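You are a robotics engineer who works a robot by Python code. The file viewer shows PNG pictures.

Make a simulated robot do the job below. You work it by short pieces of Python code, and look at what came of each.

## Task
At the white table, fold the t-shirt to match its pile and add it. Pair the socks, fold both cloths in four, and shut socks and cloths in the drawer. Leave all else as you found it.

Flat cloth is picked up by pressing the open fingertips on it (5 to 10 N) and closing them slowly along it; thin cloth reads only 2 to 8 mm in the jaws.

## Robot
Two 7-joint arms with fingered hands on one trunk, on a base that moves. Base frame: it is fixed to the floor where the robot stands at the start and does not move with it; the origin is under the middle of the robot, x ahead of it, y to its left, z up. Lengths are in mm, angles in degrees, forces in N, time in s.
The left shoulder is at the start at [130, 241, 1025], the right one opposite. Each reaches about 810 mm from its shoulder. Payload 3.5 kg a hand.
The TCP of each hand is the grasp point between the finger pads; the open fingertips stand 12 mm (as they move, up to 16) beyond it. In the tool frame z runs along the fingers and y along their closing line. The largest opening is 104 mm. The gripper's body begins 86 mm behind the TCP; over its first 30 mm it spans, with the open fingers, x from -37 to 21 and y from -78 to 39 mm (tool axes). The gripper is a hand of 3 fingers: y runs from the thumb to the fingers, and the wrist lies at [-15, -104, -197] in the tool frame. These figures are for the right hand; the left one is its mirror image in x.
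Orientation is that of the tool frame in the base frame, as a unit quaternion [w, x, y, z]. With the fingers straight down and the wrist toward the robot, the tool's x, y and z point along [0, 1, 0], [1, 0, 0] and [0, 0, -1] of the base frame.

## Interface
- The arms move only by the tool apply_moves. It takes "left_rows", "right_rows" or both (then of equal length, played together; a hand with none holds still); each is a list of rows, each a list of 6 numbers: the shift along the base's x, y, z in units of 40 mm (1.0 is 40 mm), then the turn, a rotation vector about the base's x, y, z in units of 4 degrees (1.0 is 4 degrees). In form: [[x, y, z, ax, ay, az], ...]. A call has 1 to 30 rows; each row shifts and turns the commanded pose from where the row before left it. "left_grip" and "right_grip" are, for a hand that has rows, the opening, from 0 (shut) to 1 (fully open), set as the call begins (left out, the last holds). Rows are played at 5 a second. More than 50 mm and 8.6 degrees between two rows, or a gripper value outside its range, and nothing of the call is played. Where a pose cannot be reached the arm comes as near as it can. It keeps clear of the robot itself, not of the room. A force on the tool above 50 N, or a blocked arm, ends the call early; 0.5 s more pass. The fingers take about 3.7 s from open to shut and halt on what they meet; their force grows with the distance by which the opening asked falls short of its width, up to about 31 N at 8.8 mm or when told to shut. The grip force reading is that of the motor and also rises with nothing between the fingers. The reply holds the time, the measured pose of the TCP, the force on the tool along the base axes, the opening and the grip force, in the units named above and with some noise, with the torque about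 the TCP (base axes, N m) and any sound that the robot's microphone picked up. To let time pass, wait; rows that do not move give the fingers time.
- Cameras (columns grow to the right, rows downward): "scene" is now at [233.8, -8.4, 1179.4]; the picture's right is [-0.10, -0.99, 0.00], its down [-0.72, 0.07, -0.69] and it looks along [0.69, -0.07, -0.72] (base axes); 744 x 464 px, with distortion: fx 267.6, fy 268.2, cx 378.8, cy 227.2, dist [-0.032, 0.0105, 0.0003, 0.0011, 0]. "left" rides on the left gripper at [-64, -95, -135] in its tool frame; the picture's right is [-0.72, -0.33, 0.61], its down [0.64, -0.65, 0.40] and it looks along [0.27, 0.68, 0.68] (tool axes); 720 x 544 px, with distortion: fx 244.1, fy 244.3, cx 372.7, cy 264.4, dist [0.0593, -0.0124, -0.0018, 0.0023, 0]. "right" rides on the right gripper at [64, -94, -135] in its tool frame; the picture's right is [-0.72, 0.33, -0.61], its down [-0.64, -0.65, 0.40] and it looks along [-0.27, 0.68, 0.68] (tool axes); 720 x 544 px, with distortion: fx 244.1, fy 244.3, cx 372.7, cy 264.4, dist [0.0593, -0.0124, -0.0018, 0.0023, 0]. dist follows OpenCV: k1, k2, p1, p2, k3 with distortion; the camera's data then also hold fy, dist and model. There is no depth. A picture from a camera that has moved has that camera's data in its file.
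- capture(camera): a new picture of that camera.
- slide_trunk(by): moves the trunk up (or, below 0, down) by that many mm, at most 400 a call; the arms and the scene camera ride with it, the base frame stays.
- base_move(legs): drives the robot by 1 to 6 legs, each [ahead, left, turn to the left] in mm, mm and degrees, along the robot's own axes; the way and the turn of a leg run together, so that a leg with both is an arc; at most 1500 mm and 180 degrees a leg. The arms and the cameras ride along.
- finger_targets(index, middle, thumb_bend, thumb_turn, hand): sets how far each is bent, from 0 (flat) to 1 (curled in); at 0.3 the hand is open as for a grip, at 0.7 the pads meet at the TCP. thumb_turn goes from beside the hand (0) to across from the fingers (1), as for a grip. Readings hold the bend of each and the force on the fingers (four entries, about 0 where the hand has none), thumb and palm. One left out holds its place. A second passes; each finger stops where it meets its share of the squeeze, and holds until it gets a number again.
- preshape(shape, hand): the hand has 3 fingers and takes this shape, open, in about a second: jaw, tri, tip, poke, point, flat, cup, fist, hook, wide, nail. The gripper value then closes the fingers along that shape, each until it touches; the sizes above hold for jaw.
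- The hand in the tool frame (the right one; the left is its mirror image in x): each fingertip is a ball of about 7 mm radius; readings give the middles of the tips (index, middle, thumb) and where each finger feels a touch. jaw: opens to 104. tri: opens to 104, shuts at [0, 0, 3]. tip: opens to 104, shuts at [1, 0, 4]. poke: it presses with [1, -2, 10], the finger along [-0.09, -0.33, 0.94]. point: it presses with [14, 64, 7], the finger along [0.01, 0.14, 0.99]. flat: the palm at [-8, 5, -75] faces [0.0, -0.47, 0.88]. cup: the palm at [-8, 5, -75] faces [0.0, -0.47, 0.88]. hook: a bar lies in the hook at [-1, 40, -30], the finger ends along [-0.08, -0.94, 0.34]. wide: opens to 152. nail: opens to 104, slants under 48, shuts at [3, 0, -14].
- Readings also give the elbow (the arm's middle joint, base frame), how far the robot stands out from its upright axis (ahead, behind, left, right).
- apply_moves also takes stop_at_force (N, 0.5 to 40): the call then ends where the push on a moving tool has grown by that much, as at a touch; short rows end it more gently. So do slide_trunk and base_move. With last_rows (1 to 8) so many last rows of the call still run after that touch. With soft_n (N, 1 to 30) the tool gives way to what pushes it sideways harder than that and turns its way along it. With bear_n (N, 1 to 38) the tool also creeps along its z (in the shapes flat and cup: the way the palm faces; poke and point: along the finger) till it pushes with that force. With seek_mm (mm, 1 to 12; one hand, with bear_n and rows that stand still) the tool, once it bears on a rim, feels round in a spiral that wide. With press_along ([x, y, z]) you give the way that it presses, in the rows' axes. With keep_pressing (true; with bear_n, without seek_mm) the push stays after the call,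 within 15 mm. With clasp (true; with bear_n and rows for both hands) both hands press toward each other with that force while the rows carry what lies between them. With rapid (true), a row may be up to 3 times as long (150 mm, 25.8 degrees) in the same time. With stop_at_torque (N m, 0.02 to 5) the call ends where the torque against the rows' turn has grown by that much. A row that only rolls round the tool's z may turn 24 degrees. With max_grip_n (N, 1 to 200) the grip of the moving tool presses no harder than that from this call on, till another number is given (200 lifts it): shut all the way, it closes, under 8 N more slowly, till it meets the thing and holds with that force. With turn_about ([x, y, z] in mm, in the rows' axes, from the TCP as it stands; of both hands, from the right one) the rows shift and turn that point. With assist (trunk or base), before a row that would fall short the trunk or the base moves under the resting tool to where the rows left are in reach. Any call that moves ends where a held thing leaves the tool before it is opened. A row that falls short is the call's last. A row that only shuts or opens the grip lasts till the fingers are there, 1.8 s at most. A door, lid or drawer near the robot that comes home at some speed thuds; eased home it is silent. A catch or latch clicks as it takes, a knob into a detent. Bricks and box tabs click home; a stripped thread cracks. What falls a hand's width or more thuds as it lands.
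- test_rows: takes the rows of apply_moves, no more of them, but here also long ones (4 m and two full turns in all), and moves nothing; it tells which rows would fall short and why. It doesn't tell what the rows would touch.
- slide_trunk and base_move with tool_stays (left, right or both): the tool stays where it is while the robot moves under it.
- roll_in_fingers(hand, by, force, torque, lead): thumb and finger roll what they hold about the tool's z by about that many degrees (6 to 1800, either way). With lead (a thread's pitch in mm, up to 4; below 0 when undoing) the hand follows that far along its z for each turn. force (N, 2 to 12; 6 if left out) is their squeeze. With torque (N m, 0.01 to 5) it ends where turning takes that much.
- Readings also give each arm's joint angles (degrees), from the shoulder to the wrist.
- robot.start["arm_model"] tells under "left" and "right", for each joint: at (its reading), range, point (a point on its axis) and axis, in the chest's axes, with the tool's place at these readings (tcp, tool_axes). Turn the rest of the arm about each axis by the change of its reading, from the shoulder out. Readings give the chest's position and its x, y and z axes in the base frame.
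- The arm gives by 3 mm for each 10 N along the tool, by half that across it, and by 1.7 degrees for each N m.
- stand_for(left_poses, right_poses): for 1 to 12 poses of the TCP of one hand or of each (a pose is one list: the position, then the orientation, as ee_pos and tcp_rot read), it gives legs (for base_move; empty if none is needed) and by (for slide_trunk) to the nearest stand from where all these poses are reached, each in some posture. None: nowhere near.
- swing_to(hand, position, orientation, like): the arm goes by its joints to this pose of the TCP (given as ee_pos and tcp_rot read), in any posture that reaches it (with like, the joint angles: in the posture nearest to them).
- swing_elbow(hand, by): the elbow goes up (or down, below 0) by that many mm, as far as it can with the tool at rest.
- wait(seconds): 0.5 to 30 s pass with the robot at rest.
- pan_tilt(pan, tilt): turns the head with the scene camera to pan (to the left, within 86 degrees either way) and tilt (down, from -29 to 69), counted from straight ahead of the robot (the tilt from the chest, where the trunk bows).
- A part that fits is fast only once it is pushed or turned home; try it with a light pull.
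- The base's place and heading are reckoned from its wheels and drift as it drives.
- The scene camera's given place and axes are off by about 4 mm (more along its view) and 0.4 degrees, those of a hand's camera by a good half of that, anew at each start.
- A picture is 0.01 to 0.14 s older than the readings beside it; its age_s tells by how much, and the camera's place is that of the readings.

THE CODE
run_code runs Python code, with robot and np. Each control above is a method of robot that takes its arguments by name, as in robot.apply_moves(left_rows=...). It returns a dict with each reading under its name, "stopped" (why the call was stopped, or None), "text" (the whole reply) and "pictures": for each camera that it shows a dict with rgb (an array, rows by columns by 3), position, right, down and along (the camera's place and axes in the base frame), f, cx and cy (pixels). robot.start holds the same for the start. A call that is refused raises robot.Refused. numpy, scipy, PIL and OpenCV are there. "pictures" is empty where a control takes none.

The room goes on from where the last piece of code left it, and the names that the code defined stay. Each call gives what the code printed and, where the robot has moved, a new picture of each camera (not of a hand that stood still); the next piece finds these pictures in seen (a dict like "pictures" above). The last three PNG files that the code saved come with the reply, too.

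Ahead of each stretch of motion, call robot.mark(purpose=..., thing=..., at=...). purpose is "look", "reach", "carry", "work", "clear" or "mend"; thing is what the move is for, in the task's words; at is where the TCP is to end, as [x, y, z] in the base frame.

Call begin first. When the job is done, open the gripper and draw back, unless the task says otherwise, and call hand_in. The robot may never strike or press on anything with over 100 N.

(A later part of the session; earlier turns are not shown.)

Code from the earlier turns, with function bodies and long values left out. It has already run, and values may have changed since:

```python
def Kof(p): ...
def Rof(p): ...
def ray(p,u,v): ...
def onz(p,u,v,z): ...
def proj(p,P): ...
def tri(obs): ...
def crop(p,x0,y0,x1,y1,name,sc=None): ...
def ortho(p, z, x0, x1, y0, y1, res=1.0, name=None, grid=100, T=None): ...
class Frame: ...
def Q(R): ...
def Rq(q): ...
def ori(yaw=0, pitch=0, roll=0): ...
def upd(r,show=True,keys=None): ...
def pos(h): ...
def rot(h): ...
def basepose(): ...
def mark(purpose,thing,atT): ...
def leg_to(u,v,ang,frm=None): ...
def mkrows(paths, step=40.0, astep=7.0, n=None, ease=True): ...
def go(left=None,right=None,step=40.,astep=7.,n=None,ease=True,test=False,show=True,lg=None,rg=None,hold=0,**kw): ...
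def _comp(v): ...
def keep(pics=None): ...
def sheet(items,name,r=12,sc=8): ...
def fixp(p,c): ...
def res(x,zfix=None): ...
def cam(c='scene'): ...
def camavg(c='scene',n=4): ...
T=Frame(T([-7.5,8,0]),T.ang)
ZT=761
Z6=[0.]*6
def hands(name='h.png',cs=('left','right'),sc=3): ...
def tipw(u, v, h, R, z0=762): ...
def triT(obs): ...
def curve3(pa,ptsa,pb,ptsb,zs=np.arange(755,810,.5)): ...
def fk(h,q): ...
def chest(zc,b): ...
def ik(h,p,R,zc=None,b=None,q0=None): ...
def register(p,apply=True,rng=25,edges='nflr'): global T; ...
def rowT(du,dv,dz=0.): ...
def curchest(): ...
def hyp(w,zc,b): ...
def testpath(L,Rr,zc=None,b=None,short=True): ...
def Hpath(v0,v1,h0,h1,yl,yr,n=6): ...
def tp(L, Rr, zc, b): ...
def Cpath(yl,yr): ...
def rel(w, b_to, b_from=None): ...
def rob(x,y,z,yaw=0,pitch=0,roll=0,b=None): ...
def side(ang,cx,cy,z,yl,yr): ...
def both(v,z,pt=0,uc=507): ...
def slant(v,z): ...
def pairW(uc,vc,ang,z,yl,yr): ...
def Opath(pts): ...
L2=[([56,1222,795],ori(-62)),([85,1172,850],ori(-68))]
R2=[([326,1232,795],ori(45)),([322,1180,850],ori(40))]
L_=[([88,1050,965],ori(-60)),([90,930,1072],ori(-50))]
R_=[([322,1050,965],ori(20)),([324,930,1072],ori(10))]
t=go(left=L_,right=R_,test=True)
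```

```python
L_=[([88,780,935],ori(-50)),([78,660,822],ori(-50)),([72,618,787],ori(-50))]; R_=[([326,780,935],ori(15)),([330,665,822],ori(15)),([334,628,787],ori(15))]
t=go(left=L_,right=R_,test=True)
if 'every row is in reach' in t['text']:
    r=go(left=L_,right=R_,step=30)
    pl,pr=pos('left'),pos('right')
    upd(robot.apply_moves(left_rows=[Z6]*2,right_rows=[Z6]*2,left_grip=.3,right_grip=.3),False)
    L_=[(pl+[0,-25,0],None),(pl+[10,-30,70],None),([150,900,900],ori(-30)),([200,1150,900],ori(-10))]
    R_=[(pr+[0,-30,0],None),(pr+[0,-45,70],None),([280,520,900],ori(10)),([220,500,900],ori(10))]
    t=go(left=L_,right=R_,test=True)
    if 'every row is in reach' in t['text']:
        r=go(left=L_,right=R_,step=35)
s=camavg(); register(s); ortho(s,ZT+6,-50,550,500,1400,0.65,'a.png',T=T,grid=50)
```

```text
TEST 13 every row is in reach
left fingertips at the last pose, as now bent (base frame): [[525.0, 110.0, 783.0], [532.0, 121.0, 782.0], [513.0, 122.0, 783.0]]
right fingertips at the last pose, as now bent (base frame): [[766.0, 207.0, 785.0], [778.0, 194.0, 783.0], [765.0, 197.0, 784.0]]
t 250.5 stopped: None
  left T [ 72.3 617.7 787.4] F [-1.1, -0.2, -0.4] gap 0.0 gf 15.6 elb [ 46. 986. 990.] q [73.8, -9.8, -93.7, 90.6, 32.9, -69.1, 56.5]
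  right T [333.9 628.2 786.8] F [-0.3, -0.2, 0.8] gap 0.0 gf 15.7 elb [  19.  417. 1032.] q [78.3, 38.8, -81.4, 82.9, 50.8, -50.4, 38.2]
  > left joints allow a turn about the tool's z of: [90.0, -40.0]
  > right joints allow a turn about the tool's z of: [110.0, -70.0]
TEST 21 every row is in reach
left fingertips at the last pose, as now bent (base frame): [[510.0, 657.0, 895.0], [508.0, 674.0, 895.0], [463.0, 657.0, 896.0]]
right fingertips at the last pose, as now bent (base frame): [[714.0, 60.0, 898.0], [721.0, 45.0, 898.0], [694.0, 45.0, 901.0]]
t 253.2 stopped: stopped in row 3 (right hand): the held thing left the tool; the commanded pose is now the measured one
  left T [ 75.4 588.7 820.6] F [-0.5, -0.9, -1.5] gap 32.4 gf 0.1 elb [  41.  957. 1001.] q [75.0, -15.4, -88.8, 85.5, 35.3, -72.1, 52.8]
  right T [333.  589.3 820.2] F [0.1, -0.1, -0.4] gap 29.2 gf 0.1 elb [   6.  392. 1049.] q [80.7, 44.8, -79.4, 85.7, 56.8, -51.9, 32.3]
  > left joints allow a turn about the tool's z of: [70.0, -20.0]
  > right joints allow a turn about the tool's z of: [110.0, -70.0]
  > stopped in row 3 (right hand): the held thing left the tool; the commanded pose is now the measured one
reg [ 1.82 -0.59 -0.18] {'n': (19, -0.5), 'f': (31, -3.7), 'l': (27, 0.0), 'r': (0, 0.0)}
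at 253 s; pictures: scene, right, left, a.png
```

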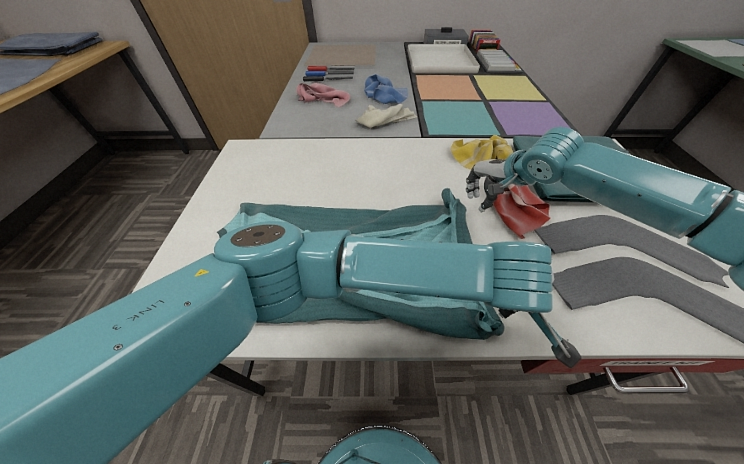

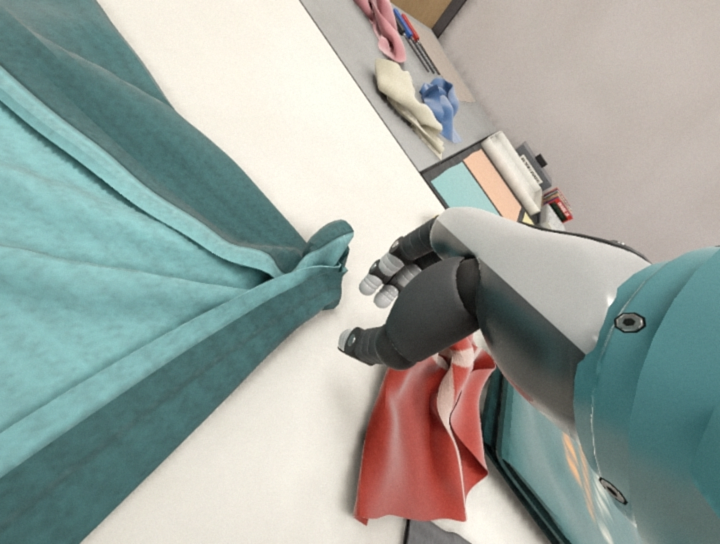

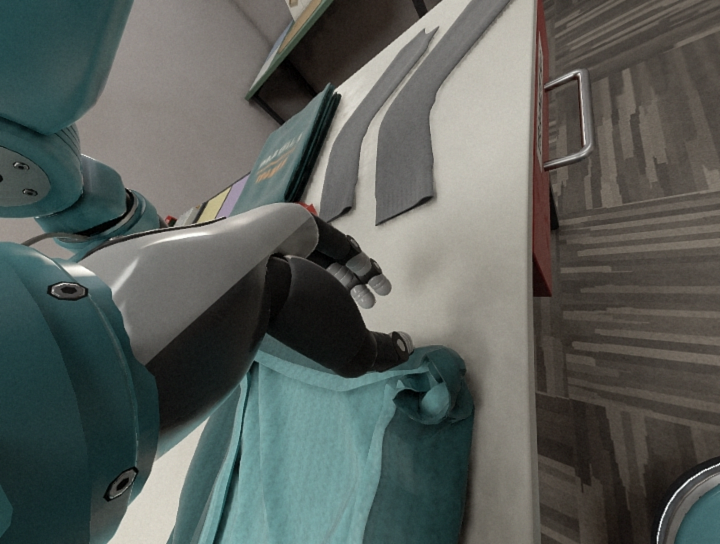

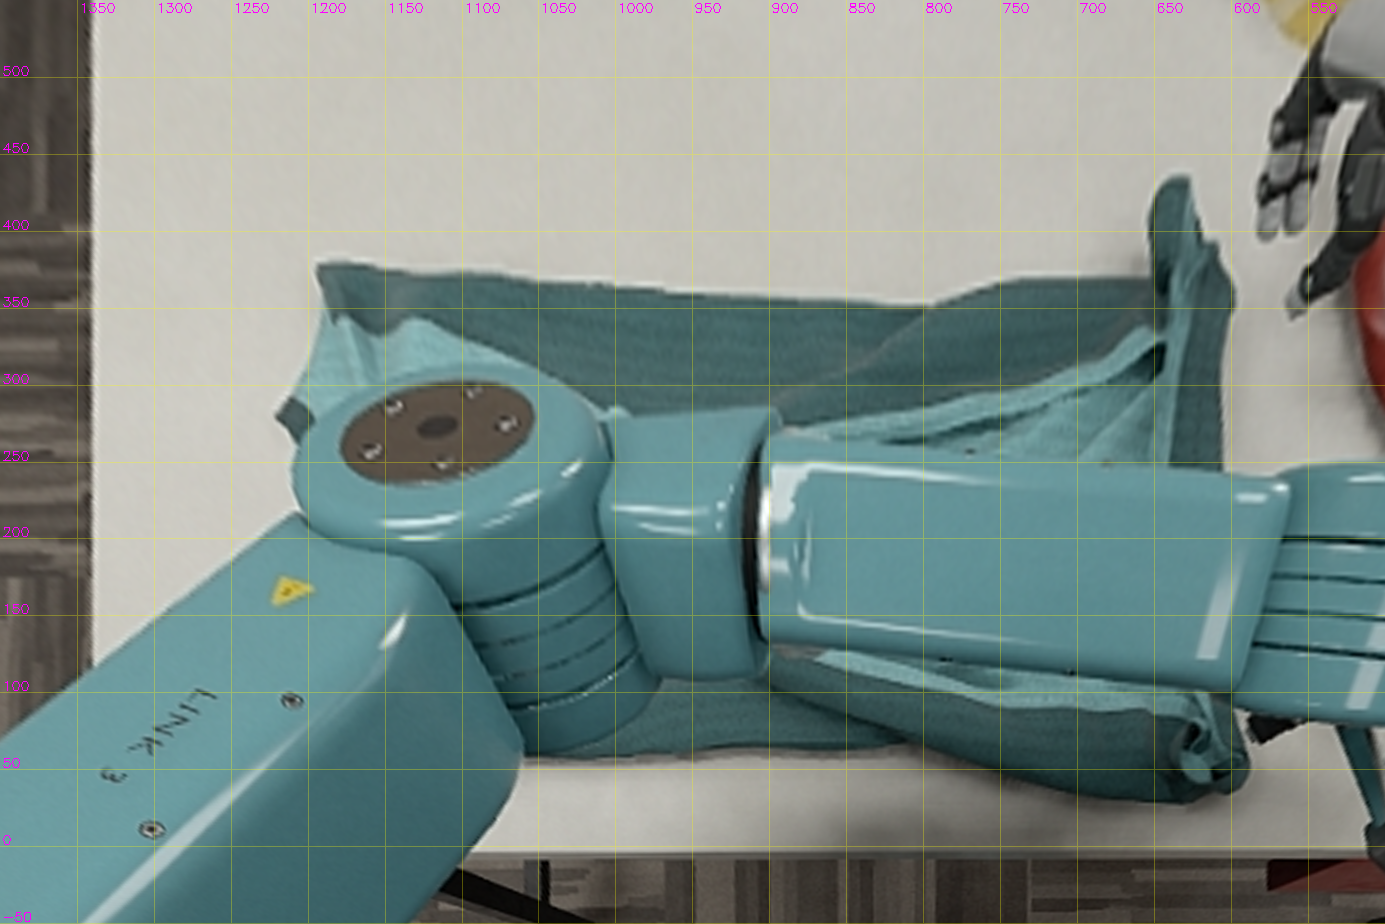

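```python
def gocont(left=None,right=None,**kw):
    r=go(left=left,right=right,**kw)
    if r['stopped'] and 'left the tool' in r['stopped']:
        def rest(h,ws):
            if ws is None: return None
            return ws[-1:] if len(ws)<3 else ws[-2:]
        r=go(left=rest('left',left),right=rest('right',right),**kw)
    return r
mark('mend','t-shirt',[200,1200,900])
L_=[([100,650,880],ori(-45)),([150,950,900],ori(-25)),([170,1250,900],ori(-10))]
R_=[([320,560,880],ori(10)),([270,520,900],ori(10)),([200,480,900],ori(10))]
r=go(left=L_,right=R_,step=40)
r=upd(robot.slide_trunk(by=100,tool_stays='both'))
s=camavg(); register(s); ortho(s,ZT+6,-50,550,500,1400,0.6,'a.png',T=T,grid=50)
l=camavg('left'); rr=camavg('right')
```

```text
t 258.3 stopped: None
  left T [ 169.8 1250.1  900.3] F [-0.1, -0.2, -0.6] gap 32.4 gf 0.0 elb [-196. 1368. 1130.] q [69.1, 92.4, -64.4, 115.3, 77.7, -47.3, 17.9]
  right T [200.4 480.  900.2] F [0.7, -0.1, -0.1] gap 29.2 gf 0.0 elb [-133.  294. 1105.] q [81.1, 78.8, -73.4, 118.6, 64.7, -57.4, 35.4]
  > left joints allow a turn about the tool's z of: [180.0, -150.0]
  > right joints allow a turn about the tool's z of: [140.0, -190.0]
t 260.4 stopped: None
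  left T [ 170.2 1249.9  899.1] F [-0.9, 0.2, -0.2] gap 32.4 gf 0.1 elb [-182. 1359. 1193.] q [62.8, 81.6, -77.9, 103.2, 67.0, -34.8, 21.1]
  right T [200.1 480.1 898.9] F [-0.1, 0.2, -0.3] gap 29.2 gf 0.1 elb [-132.  310. 1174.] q [69.9, 70.3, -83.1, 105.9, 53.4, -43.8, 38.9]
reg [-1.03 -0.46  0.1 ] {'n': (44, -0.3), 'f': (32, -4.4), 'l': (33, -0.4), 'r': (12, -1.4)}
at 260 s; pictures: scene, right, left, a.png
```

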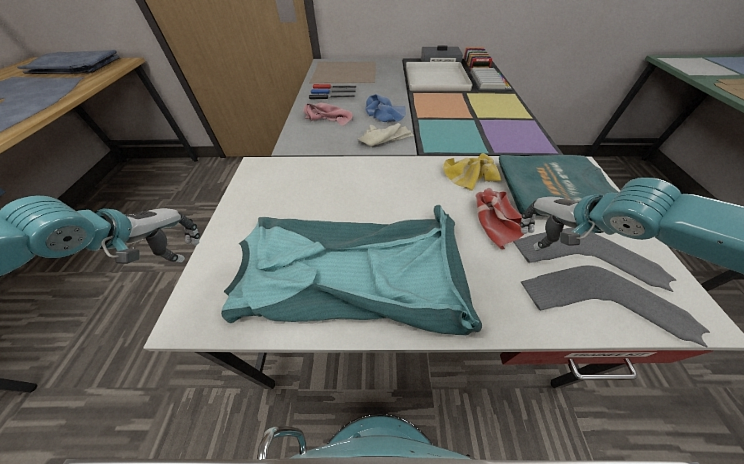

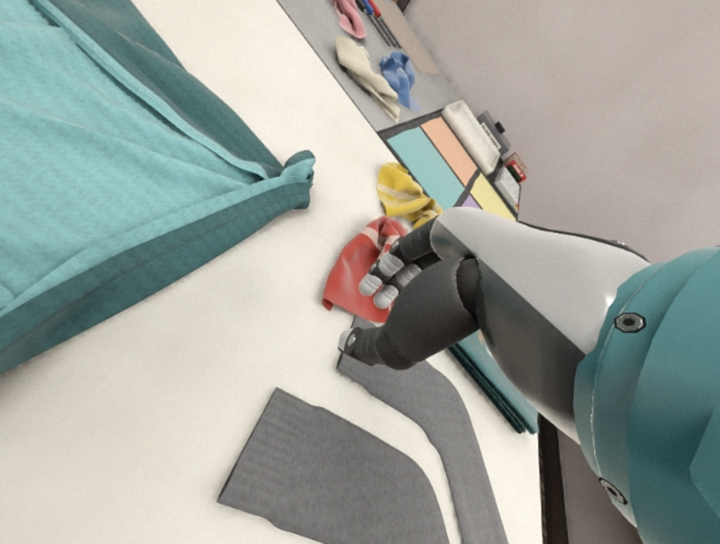

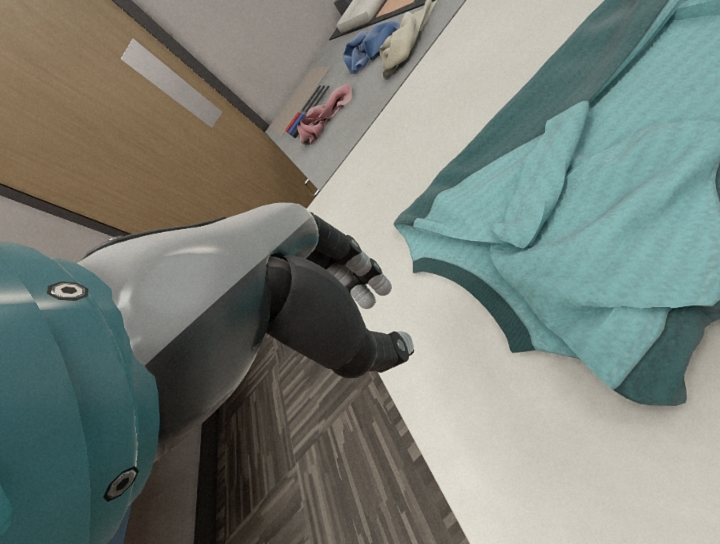

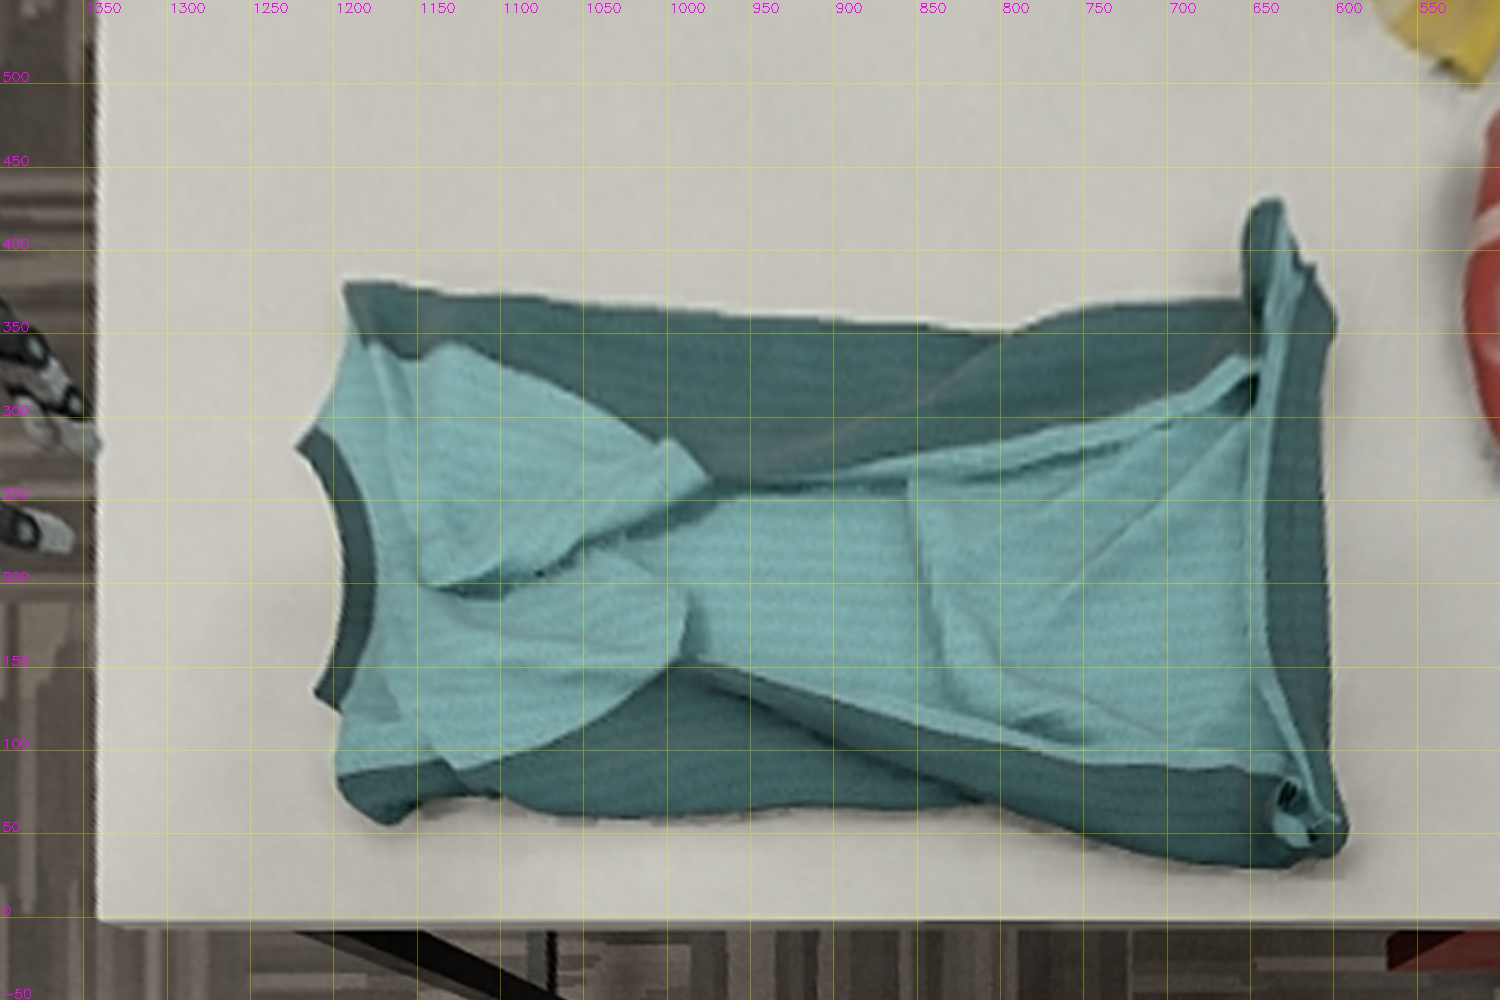

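```python
crop(l,380,60,720,420,'a.png',3); crop(rr,0,60,340,400,'b.png',3); crop(s,360,195,495,345,'c.png',7)
```

```text
at 260 s; pictures: a.png, b.png, c.png
```

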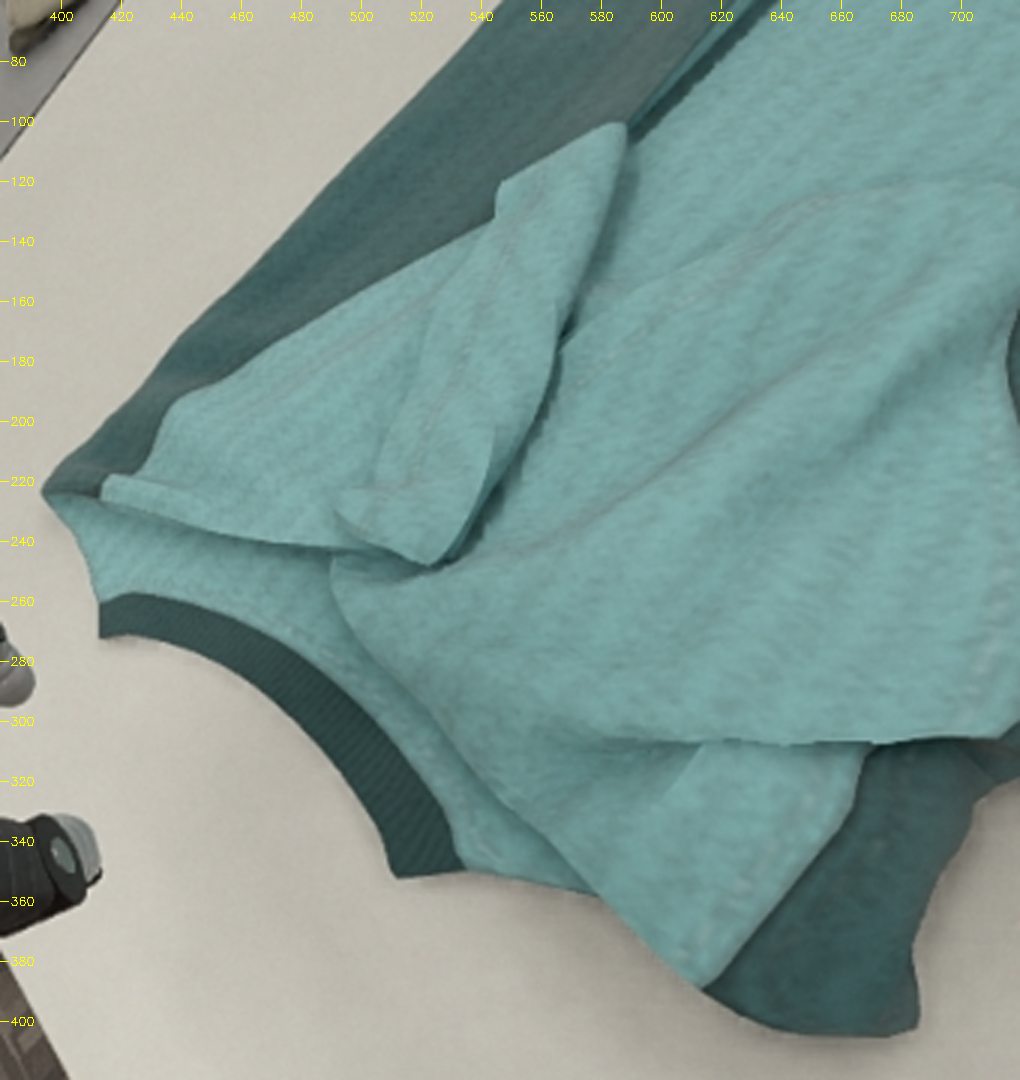

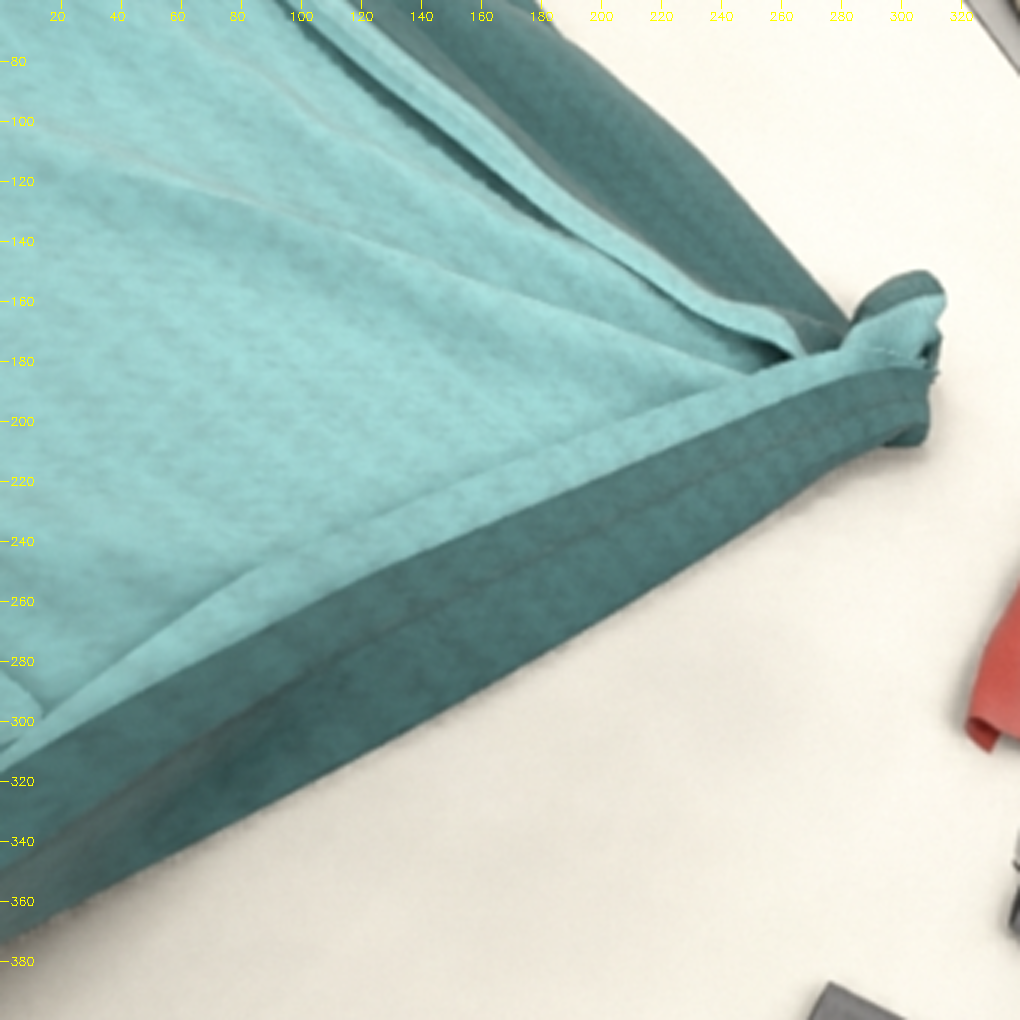

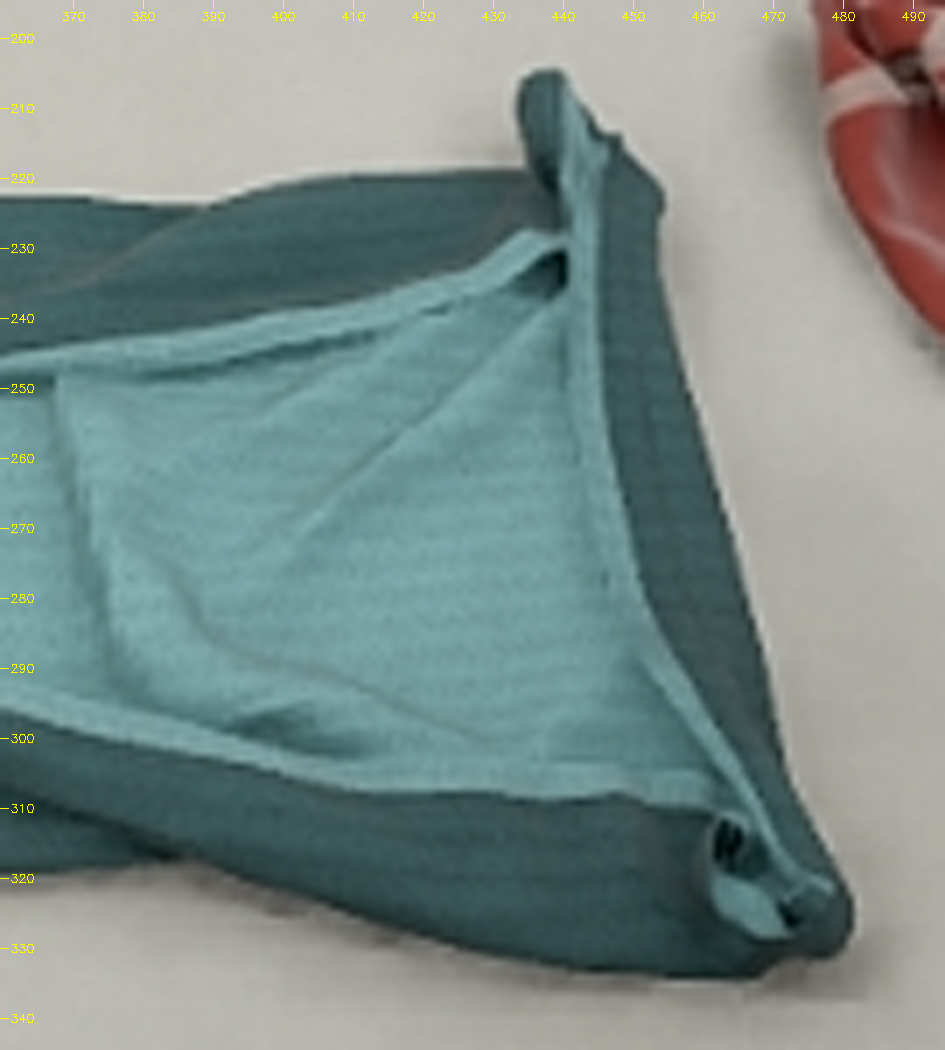

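```python
mark('mend','t-shirt',[60,615,800])
r=upd(robot.base_move(legs=[leg_to(-255,885,0)]),False)
L_=[([150,1215,830],ori(-20))]; R_=[([70,590,865],ori(25))]
t=go(left=L_,right=R_,test=True)
if 'every row is in reach' in t['text']:
    r=go(left=L_,right=R_,step=35,lg=.35,rg=.35)
s=camavg(); register(s)
l=camavg('left'); r1=camavg('right')
crop(r1,180,200,420,440,'a.png',5); ortho(l,ZT+4,40,340,1080,1330,.3,'b.png',T=T,grid=20); crop(s,400,290,560,400,'c.png',8)
```

```text
TEST 6 every row is in reach
left fingertips at the last pose, as now bent (base frame): [[444.0, 699.0, 827.0], [445.0, 716.0, 827.0], [397.0, 708.0, 828.0]]
right fingertips at the last pose, as now bent (base frame): [[543.0, 106.0, 861.0], [555.0, 94.0, 861.0], [514.0, 71.0, 862.0]]
t 263.6 stopped: None
  left T [ 149.5 1214.5  830.3] F [-0.1, -0.1, -0.7] gap 36.4 gf 0.0 elb [-133. 1414. 1169.] q [49.1, 79.2, -80.7, 117.7, 33.5, -31.0, 46.1]
  right T [ 69.2 589.9 865.2] F [0.3, -0.4, -0.2] gap 34.6 gf 0.0 elb [-169.  342. 1203.] q [51.5, 88.7, -88.5, 137.5, 20.8, -35.6, 55.5]
  > left joints allow a turn about the tool's z of: [0.0, -140.0]
  > right joints allow a turn about the tool's z of: [30.0, -10.0]
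reg [ 0.27 -0.42  0.03] {'n': (36, -0.7), 'f': (32, -1.8), 'l': (28, -0.5), 'r': (11, -2.5)}
at 264 s; pictures: scene, right, left, a.png, b.png, c.png
```

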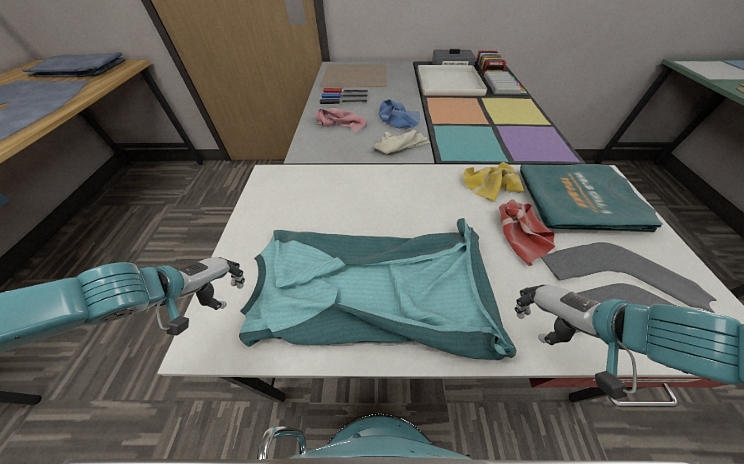

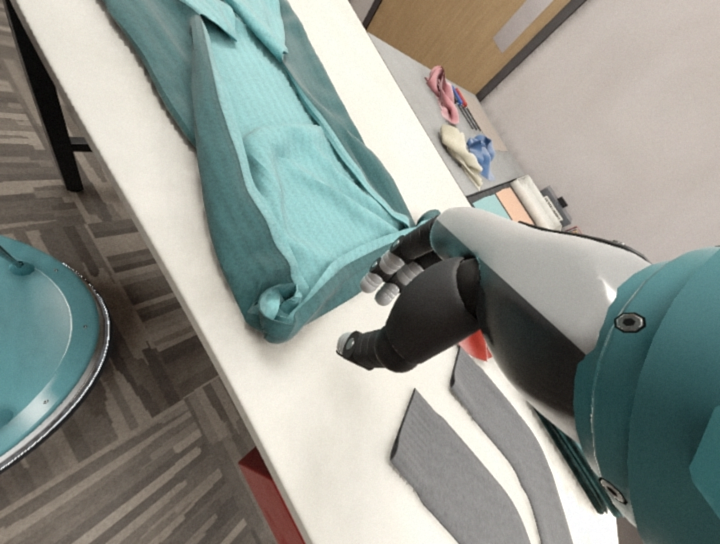

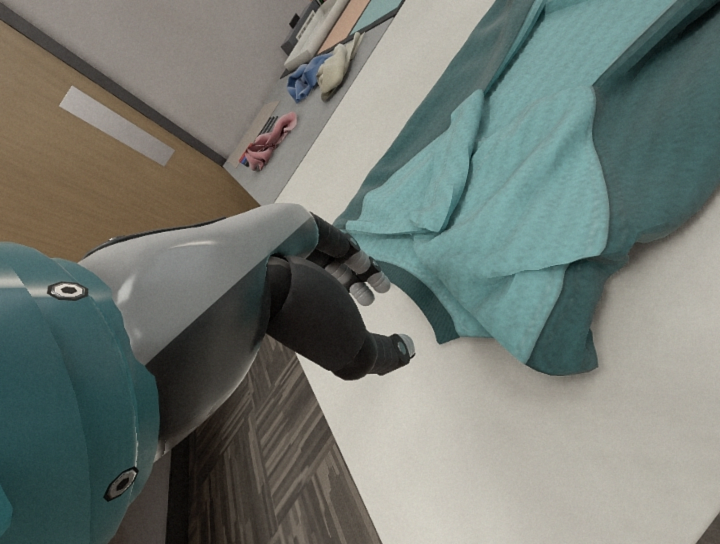

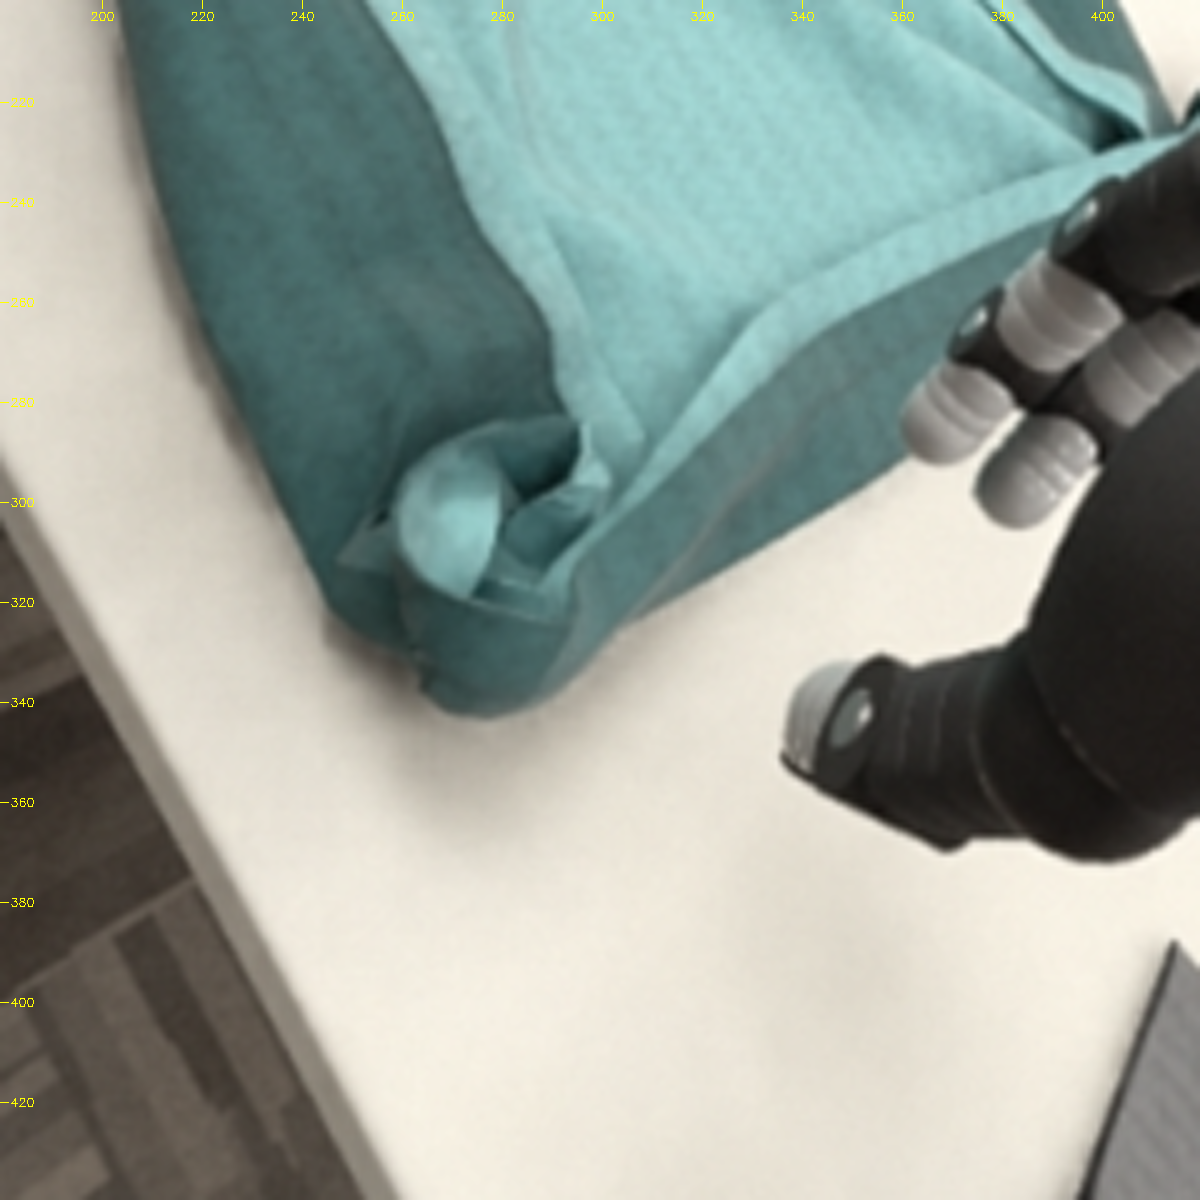

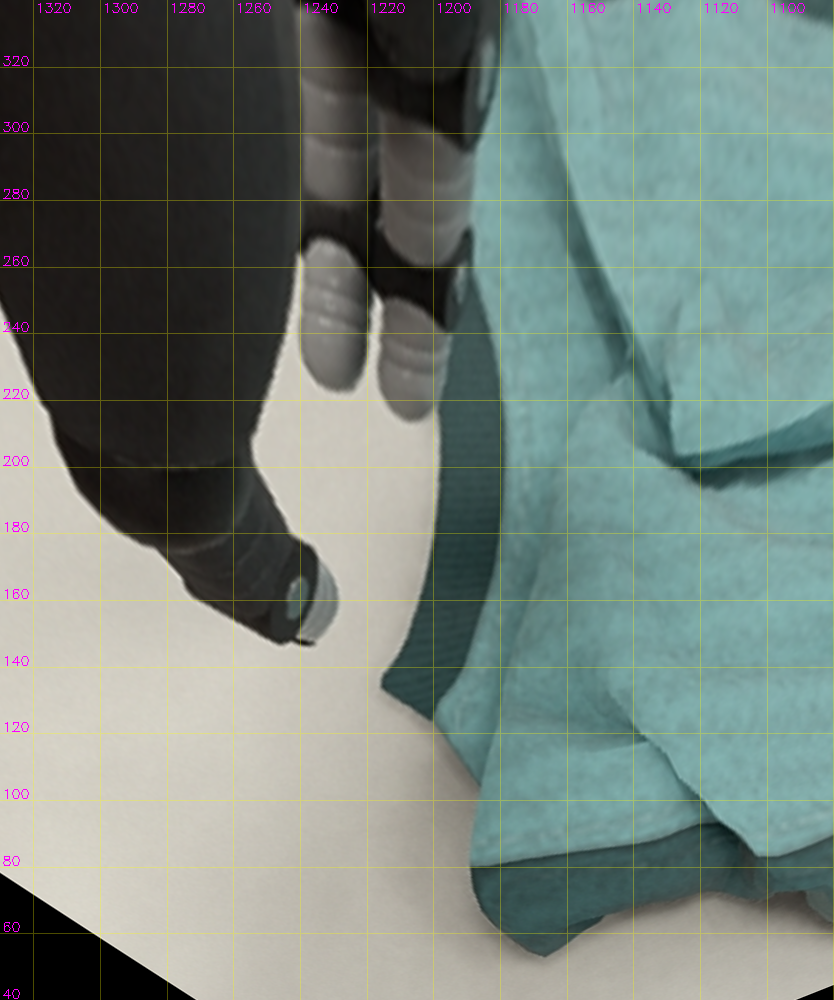

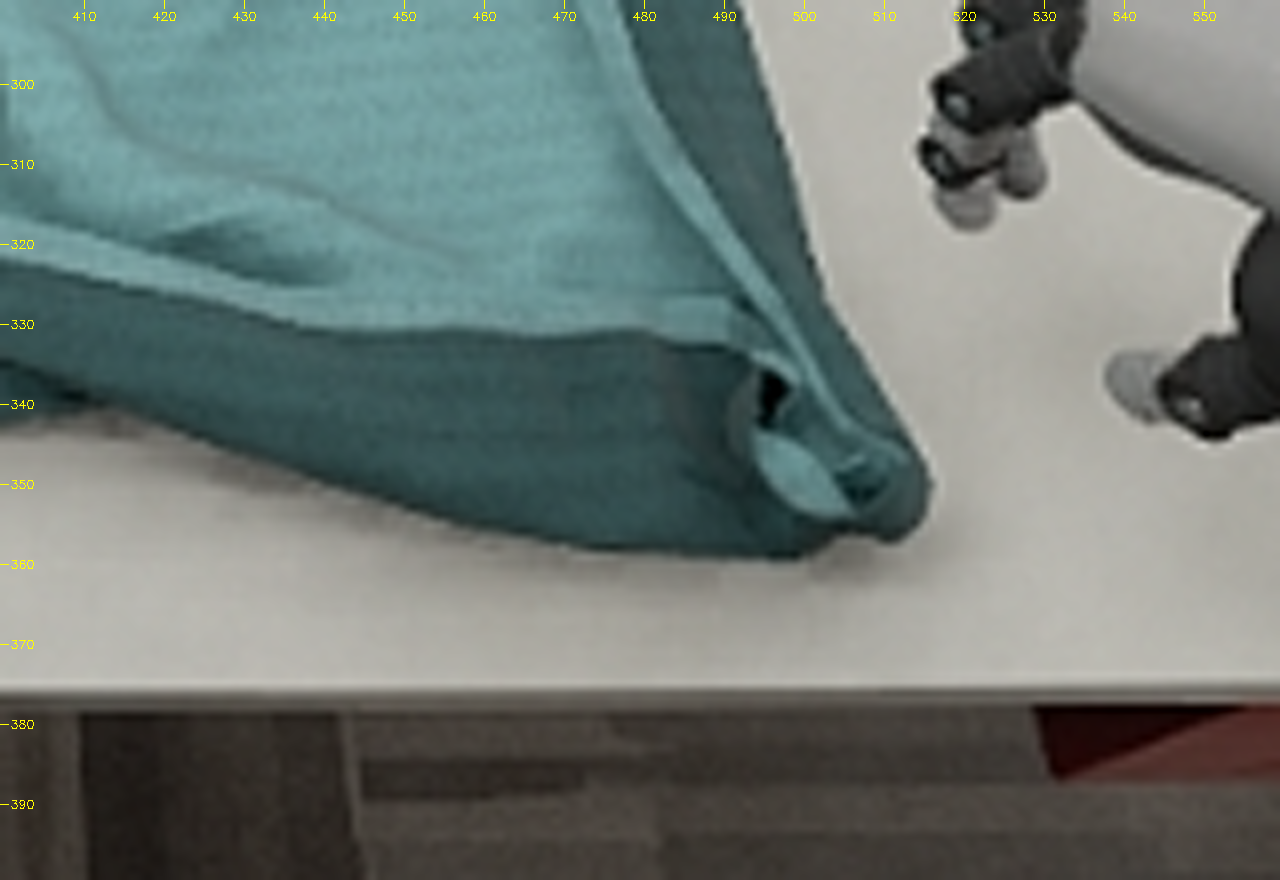

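```python
print('band edge (front layer)')
curve3(r1,[(310,297),(325,279),(345,264),(365,255),(385,246)],s,[(505,344),(496,328),(488,319),(481,307),(476,293),(474,280),(472,265),(470,250),(470,235)],np.arange(755,840,.5))
print('flap edge')
curve3(r1,[(291,275),(287,261),(275,242),(266,220)],s,[(494,334),(488,332.5),(478,331),(460,331.5),(440,330.5),(420,326),(400,322)],np.arange(755,840,.5))
print('corner',triT([(r1,295.5,284),(s,493.5,333.5)]))
crop(s,430,205,520,330,'c.png',8)
```

```text
band edge (front layer)
(310, 297) [ 88.  623.8 781. ] 0.1
(325, 279) [124.1 635.  768.5] 0.0
(345, 264) [166.6 641.8 764. ] 0.1
(365, 255) [207.6 641.3 764.5] 0.0
(385, 246) [248.1 639.8 772. ] 0.1
flap edge
(291, 275) [ 78.8 651.1 786.5] 0.0
(287, 261) [ 76.8 663.  796.5] 0.0
(275, 242) [ 80.2 686.7 789.5] 0.1
(266, 220) [ 75.1 703.9 804. ] 0.1
corner (array([ 72.6, 639.6, 796.5]), [0.1, 0.1])
at 264 s; pictures: c.png
```

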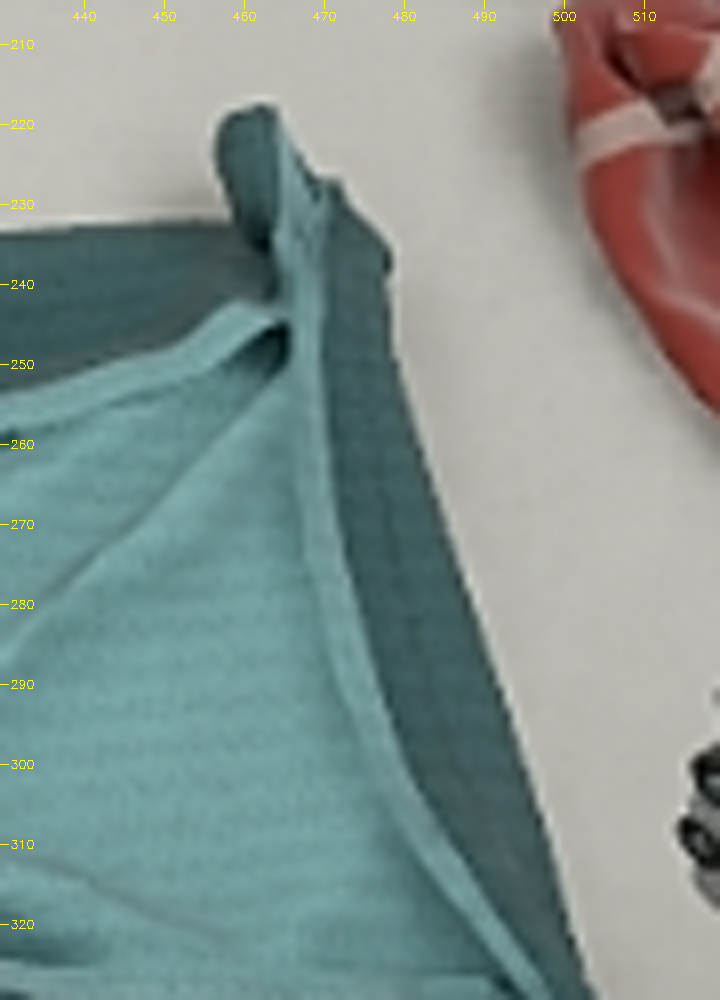

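```python
mark('mend','t-shirt',[73,652,793])
L_=[([200,1190,812],ori(-5)),([202,1186,780],ori(0))]; R_=[([73,650,845],ori(10)),([73,652,793],ori(5))]
t=go(left=L_,right=R_,test=True)
if 'every row is in reach' in t['text']:
    go(left=L_,right=R_,step=22,lg=.42,rg=.38)
    upd(robot.apply_moves(left_rows=[Z6]*4,bear_n=6),False)
    r=upd(robot.apply_moves(left_rows=[Z6]*10,bear_n=6,left_grip=0,max_grip_n=14))
    r=upd(robot.apply_moves(right_rows=[Z6]*8,right_grip=0,max_grip_n=14))
    print(r['left_fingertips'],r['right_fingertips'])
    pl,pr=pos('left'),pos('right')
    r=go(left=[(pl+[0,15,14],None),([192,1280,790],None)],right=[(pr+[0,-3,10],None),(pr+[-5,-15,20],None)],step=18)
    print(r['left_fingertips'],r['right_fingertips'])
s=camavg(); ortho(s,ZT+6,-50,550,500,1400,0.6,'a.png',T=T,grid=50); hands()
```

```text
TEST 5 every row is in reach
left fingertips at the last pose, as now bent (base frame): [[506.0, 696.0, 776.0], [501.0, 712.0, 776.0], [455.0, 687.0, 777.0]]
right fingertips at the last pose, as now bent (base frame): [[537.0, 161.0, 789.0], [543.0, 146.0, 789.0], [492.0, 136.0, 790.0]]
t 265.5 stopped: None
  left T [ 202.6 1186.1  780. ] F [0.0, 0.9, -0.2] gap 42.8 gf 0.1 elb [ -82. 1376. 1101.] q [45.5, 61.4, -76.8, 106.6, 19.3, -47.7, 70.1]
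  right T [ 73.9 652.  792.4] F [0.1, 0.3, 0.7] gap 38.5 gf 0.0 elb [-103.  383. 1104.] q [43.2, 64.8, -92.0, 131.6, -1.7, -63.5, 87.4]
  > left joints allow a turn about the tool's z of: [30.0, -140.0]
  > right joints allow a turn about the tool's z of: [60.0, -60.0]
t 269.3 stopped: None
  left T [ 202.9 1185.4  773.6] F [-0.9, 1.0, 6.4] gap 0.0 gf 14.2 elb [ -82. 1374. 1097.] q [44.7, 60.6, -76.6, 105.4, 18.2, -47.0, 70.5]
  right T [ 73.2 651.9 792.9] F [-0.6, 0.0, 0.7] gap 38.5 gf 0.1 elb [-104.  382. 1104.] q [43.2, 64.9, -92.0, 131.7, -1.6, -63.5, 87.3]
  > left_mean force: [-0.11, 0.64, 6.34]
  > right_mean force: [-0.62, 0.07, 0.82]
  > left joints allow a turn about the tool's z of: [30.0, -150.0]
t 272.2 stopped: None
  left T [ 202.7 1184.8  773.4] F [-0.1, 0.2, 6.3] gap 0.0 gf 13.7 elb [ -82. 1374. 1097.] q [44.7, 60.6, -76.7, 105.4, 18.3, -47.0, 70.5]
  right T [ 73.3 651.9 792.9] F [-0.5, 0.3, 0.4] gap 0.0 gf 14.1 elb [-104.  382. 1104.] q [43.2, 64.9, -92.0, 131.8, -1.6, -63.5, 87.3]
  > left_mean force: [-0.07, 0.2, 6.26]
  > right_mean force: [-0.52, 0.24, 0.58]
  > right joints allow a turn about the tool's z of: [60.0, -60.0]
[[-4.8, 3.2, 4.1], [11.6, 3.6, 3.8], [-0.3, -11.0, 4.5]] [[4.1, 4.0, 4.3], [-10.6, -2.5, 2.6], [-0.3, -2.3, 3.2]]
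t 274.1 stopped: None
  left T [ 191.5 1281.1  787.1] F [0.4, -0.7, -0.5] gap 0.0 gf 13.8 elb [-117. 1405. 1141.] q [44.4, 73.0, -76.4, 101.9, 27.8, -32.5, 61.8]
  right T [ 68.7 636.5 812.7] F [-0.4, 0.4, 0.0] gap 0.0 gf 13.9 elb [-116.  369. 1125.] q [43.9, 70.1, -91.0, 135.7, 0.2, -62.3, 86.1]
  > left joints allow a turn about the tool's z of: [10.0, -160.0]
  > right joints allow a turn about the tool's z of: [60.0, -40.0]
[[-4.8, 3.2, 4.1], [11.9, 2.9, 5.2], [-0.3, -11.0, 4.5]] [[5.7, 4.1, 3.8], [-11.0, 3.0, 3.1], [-0.7, -3.9, 3.2]]
at 275 s; pictures: scene, right, left, a.png, h.png
```

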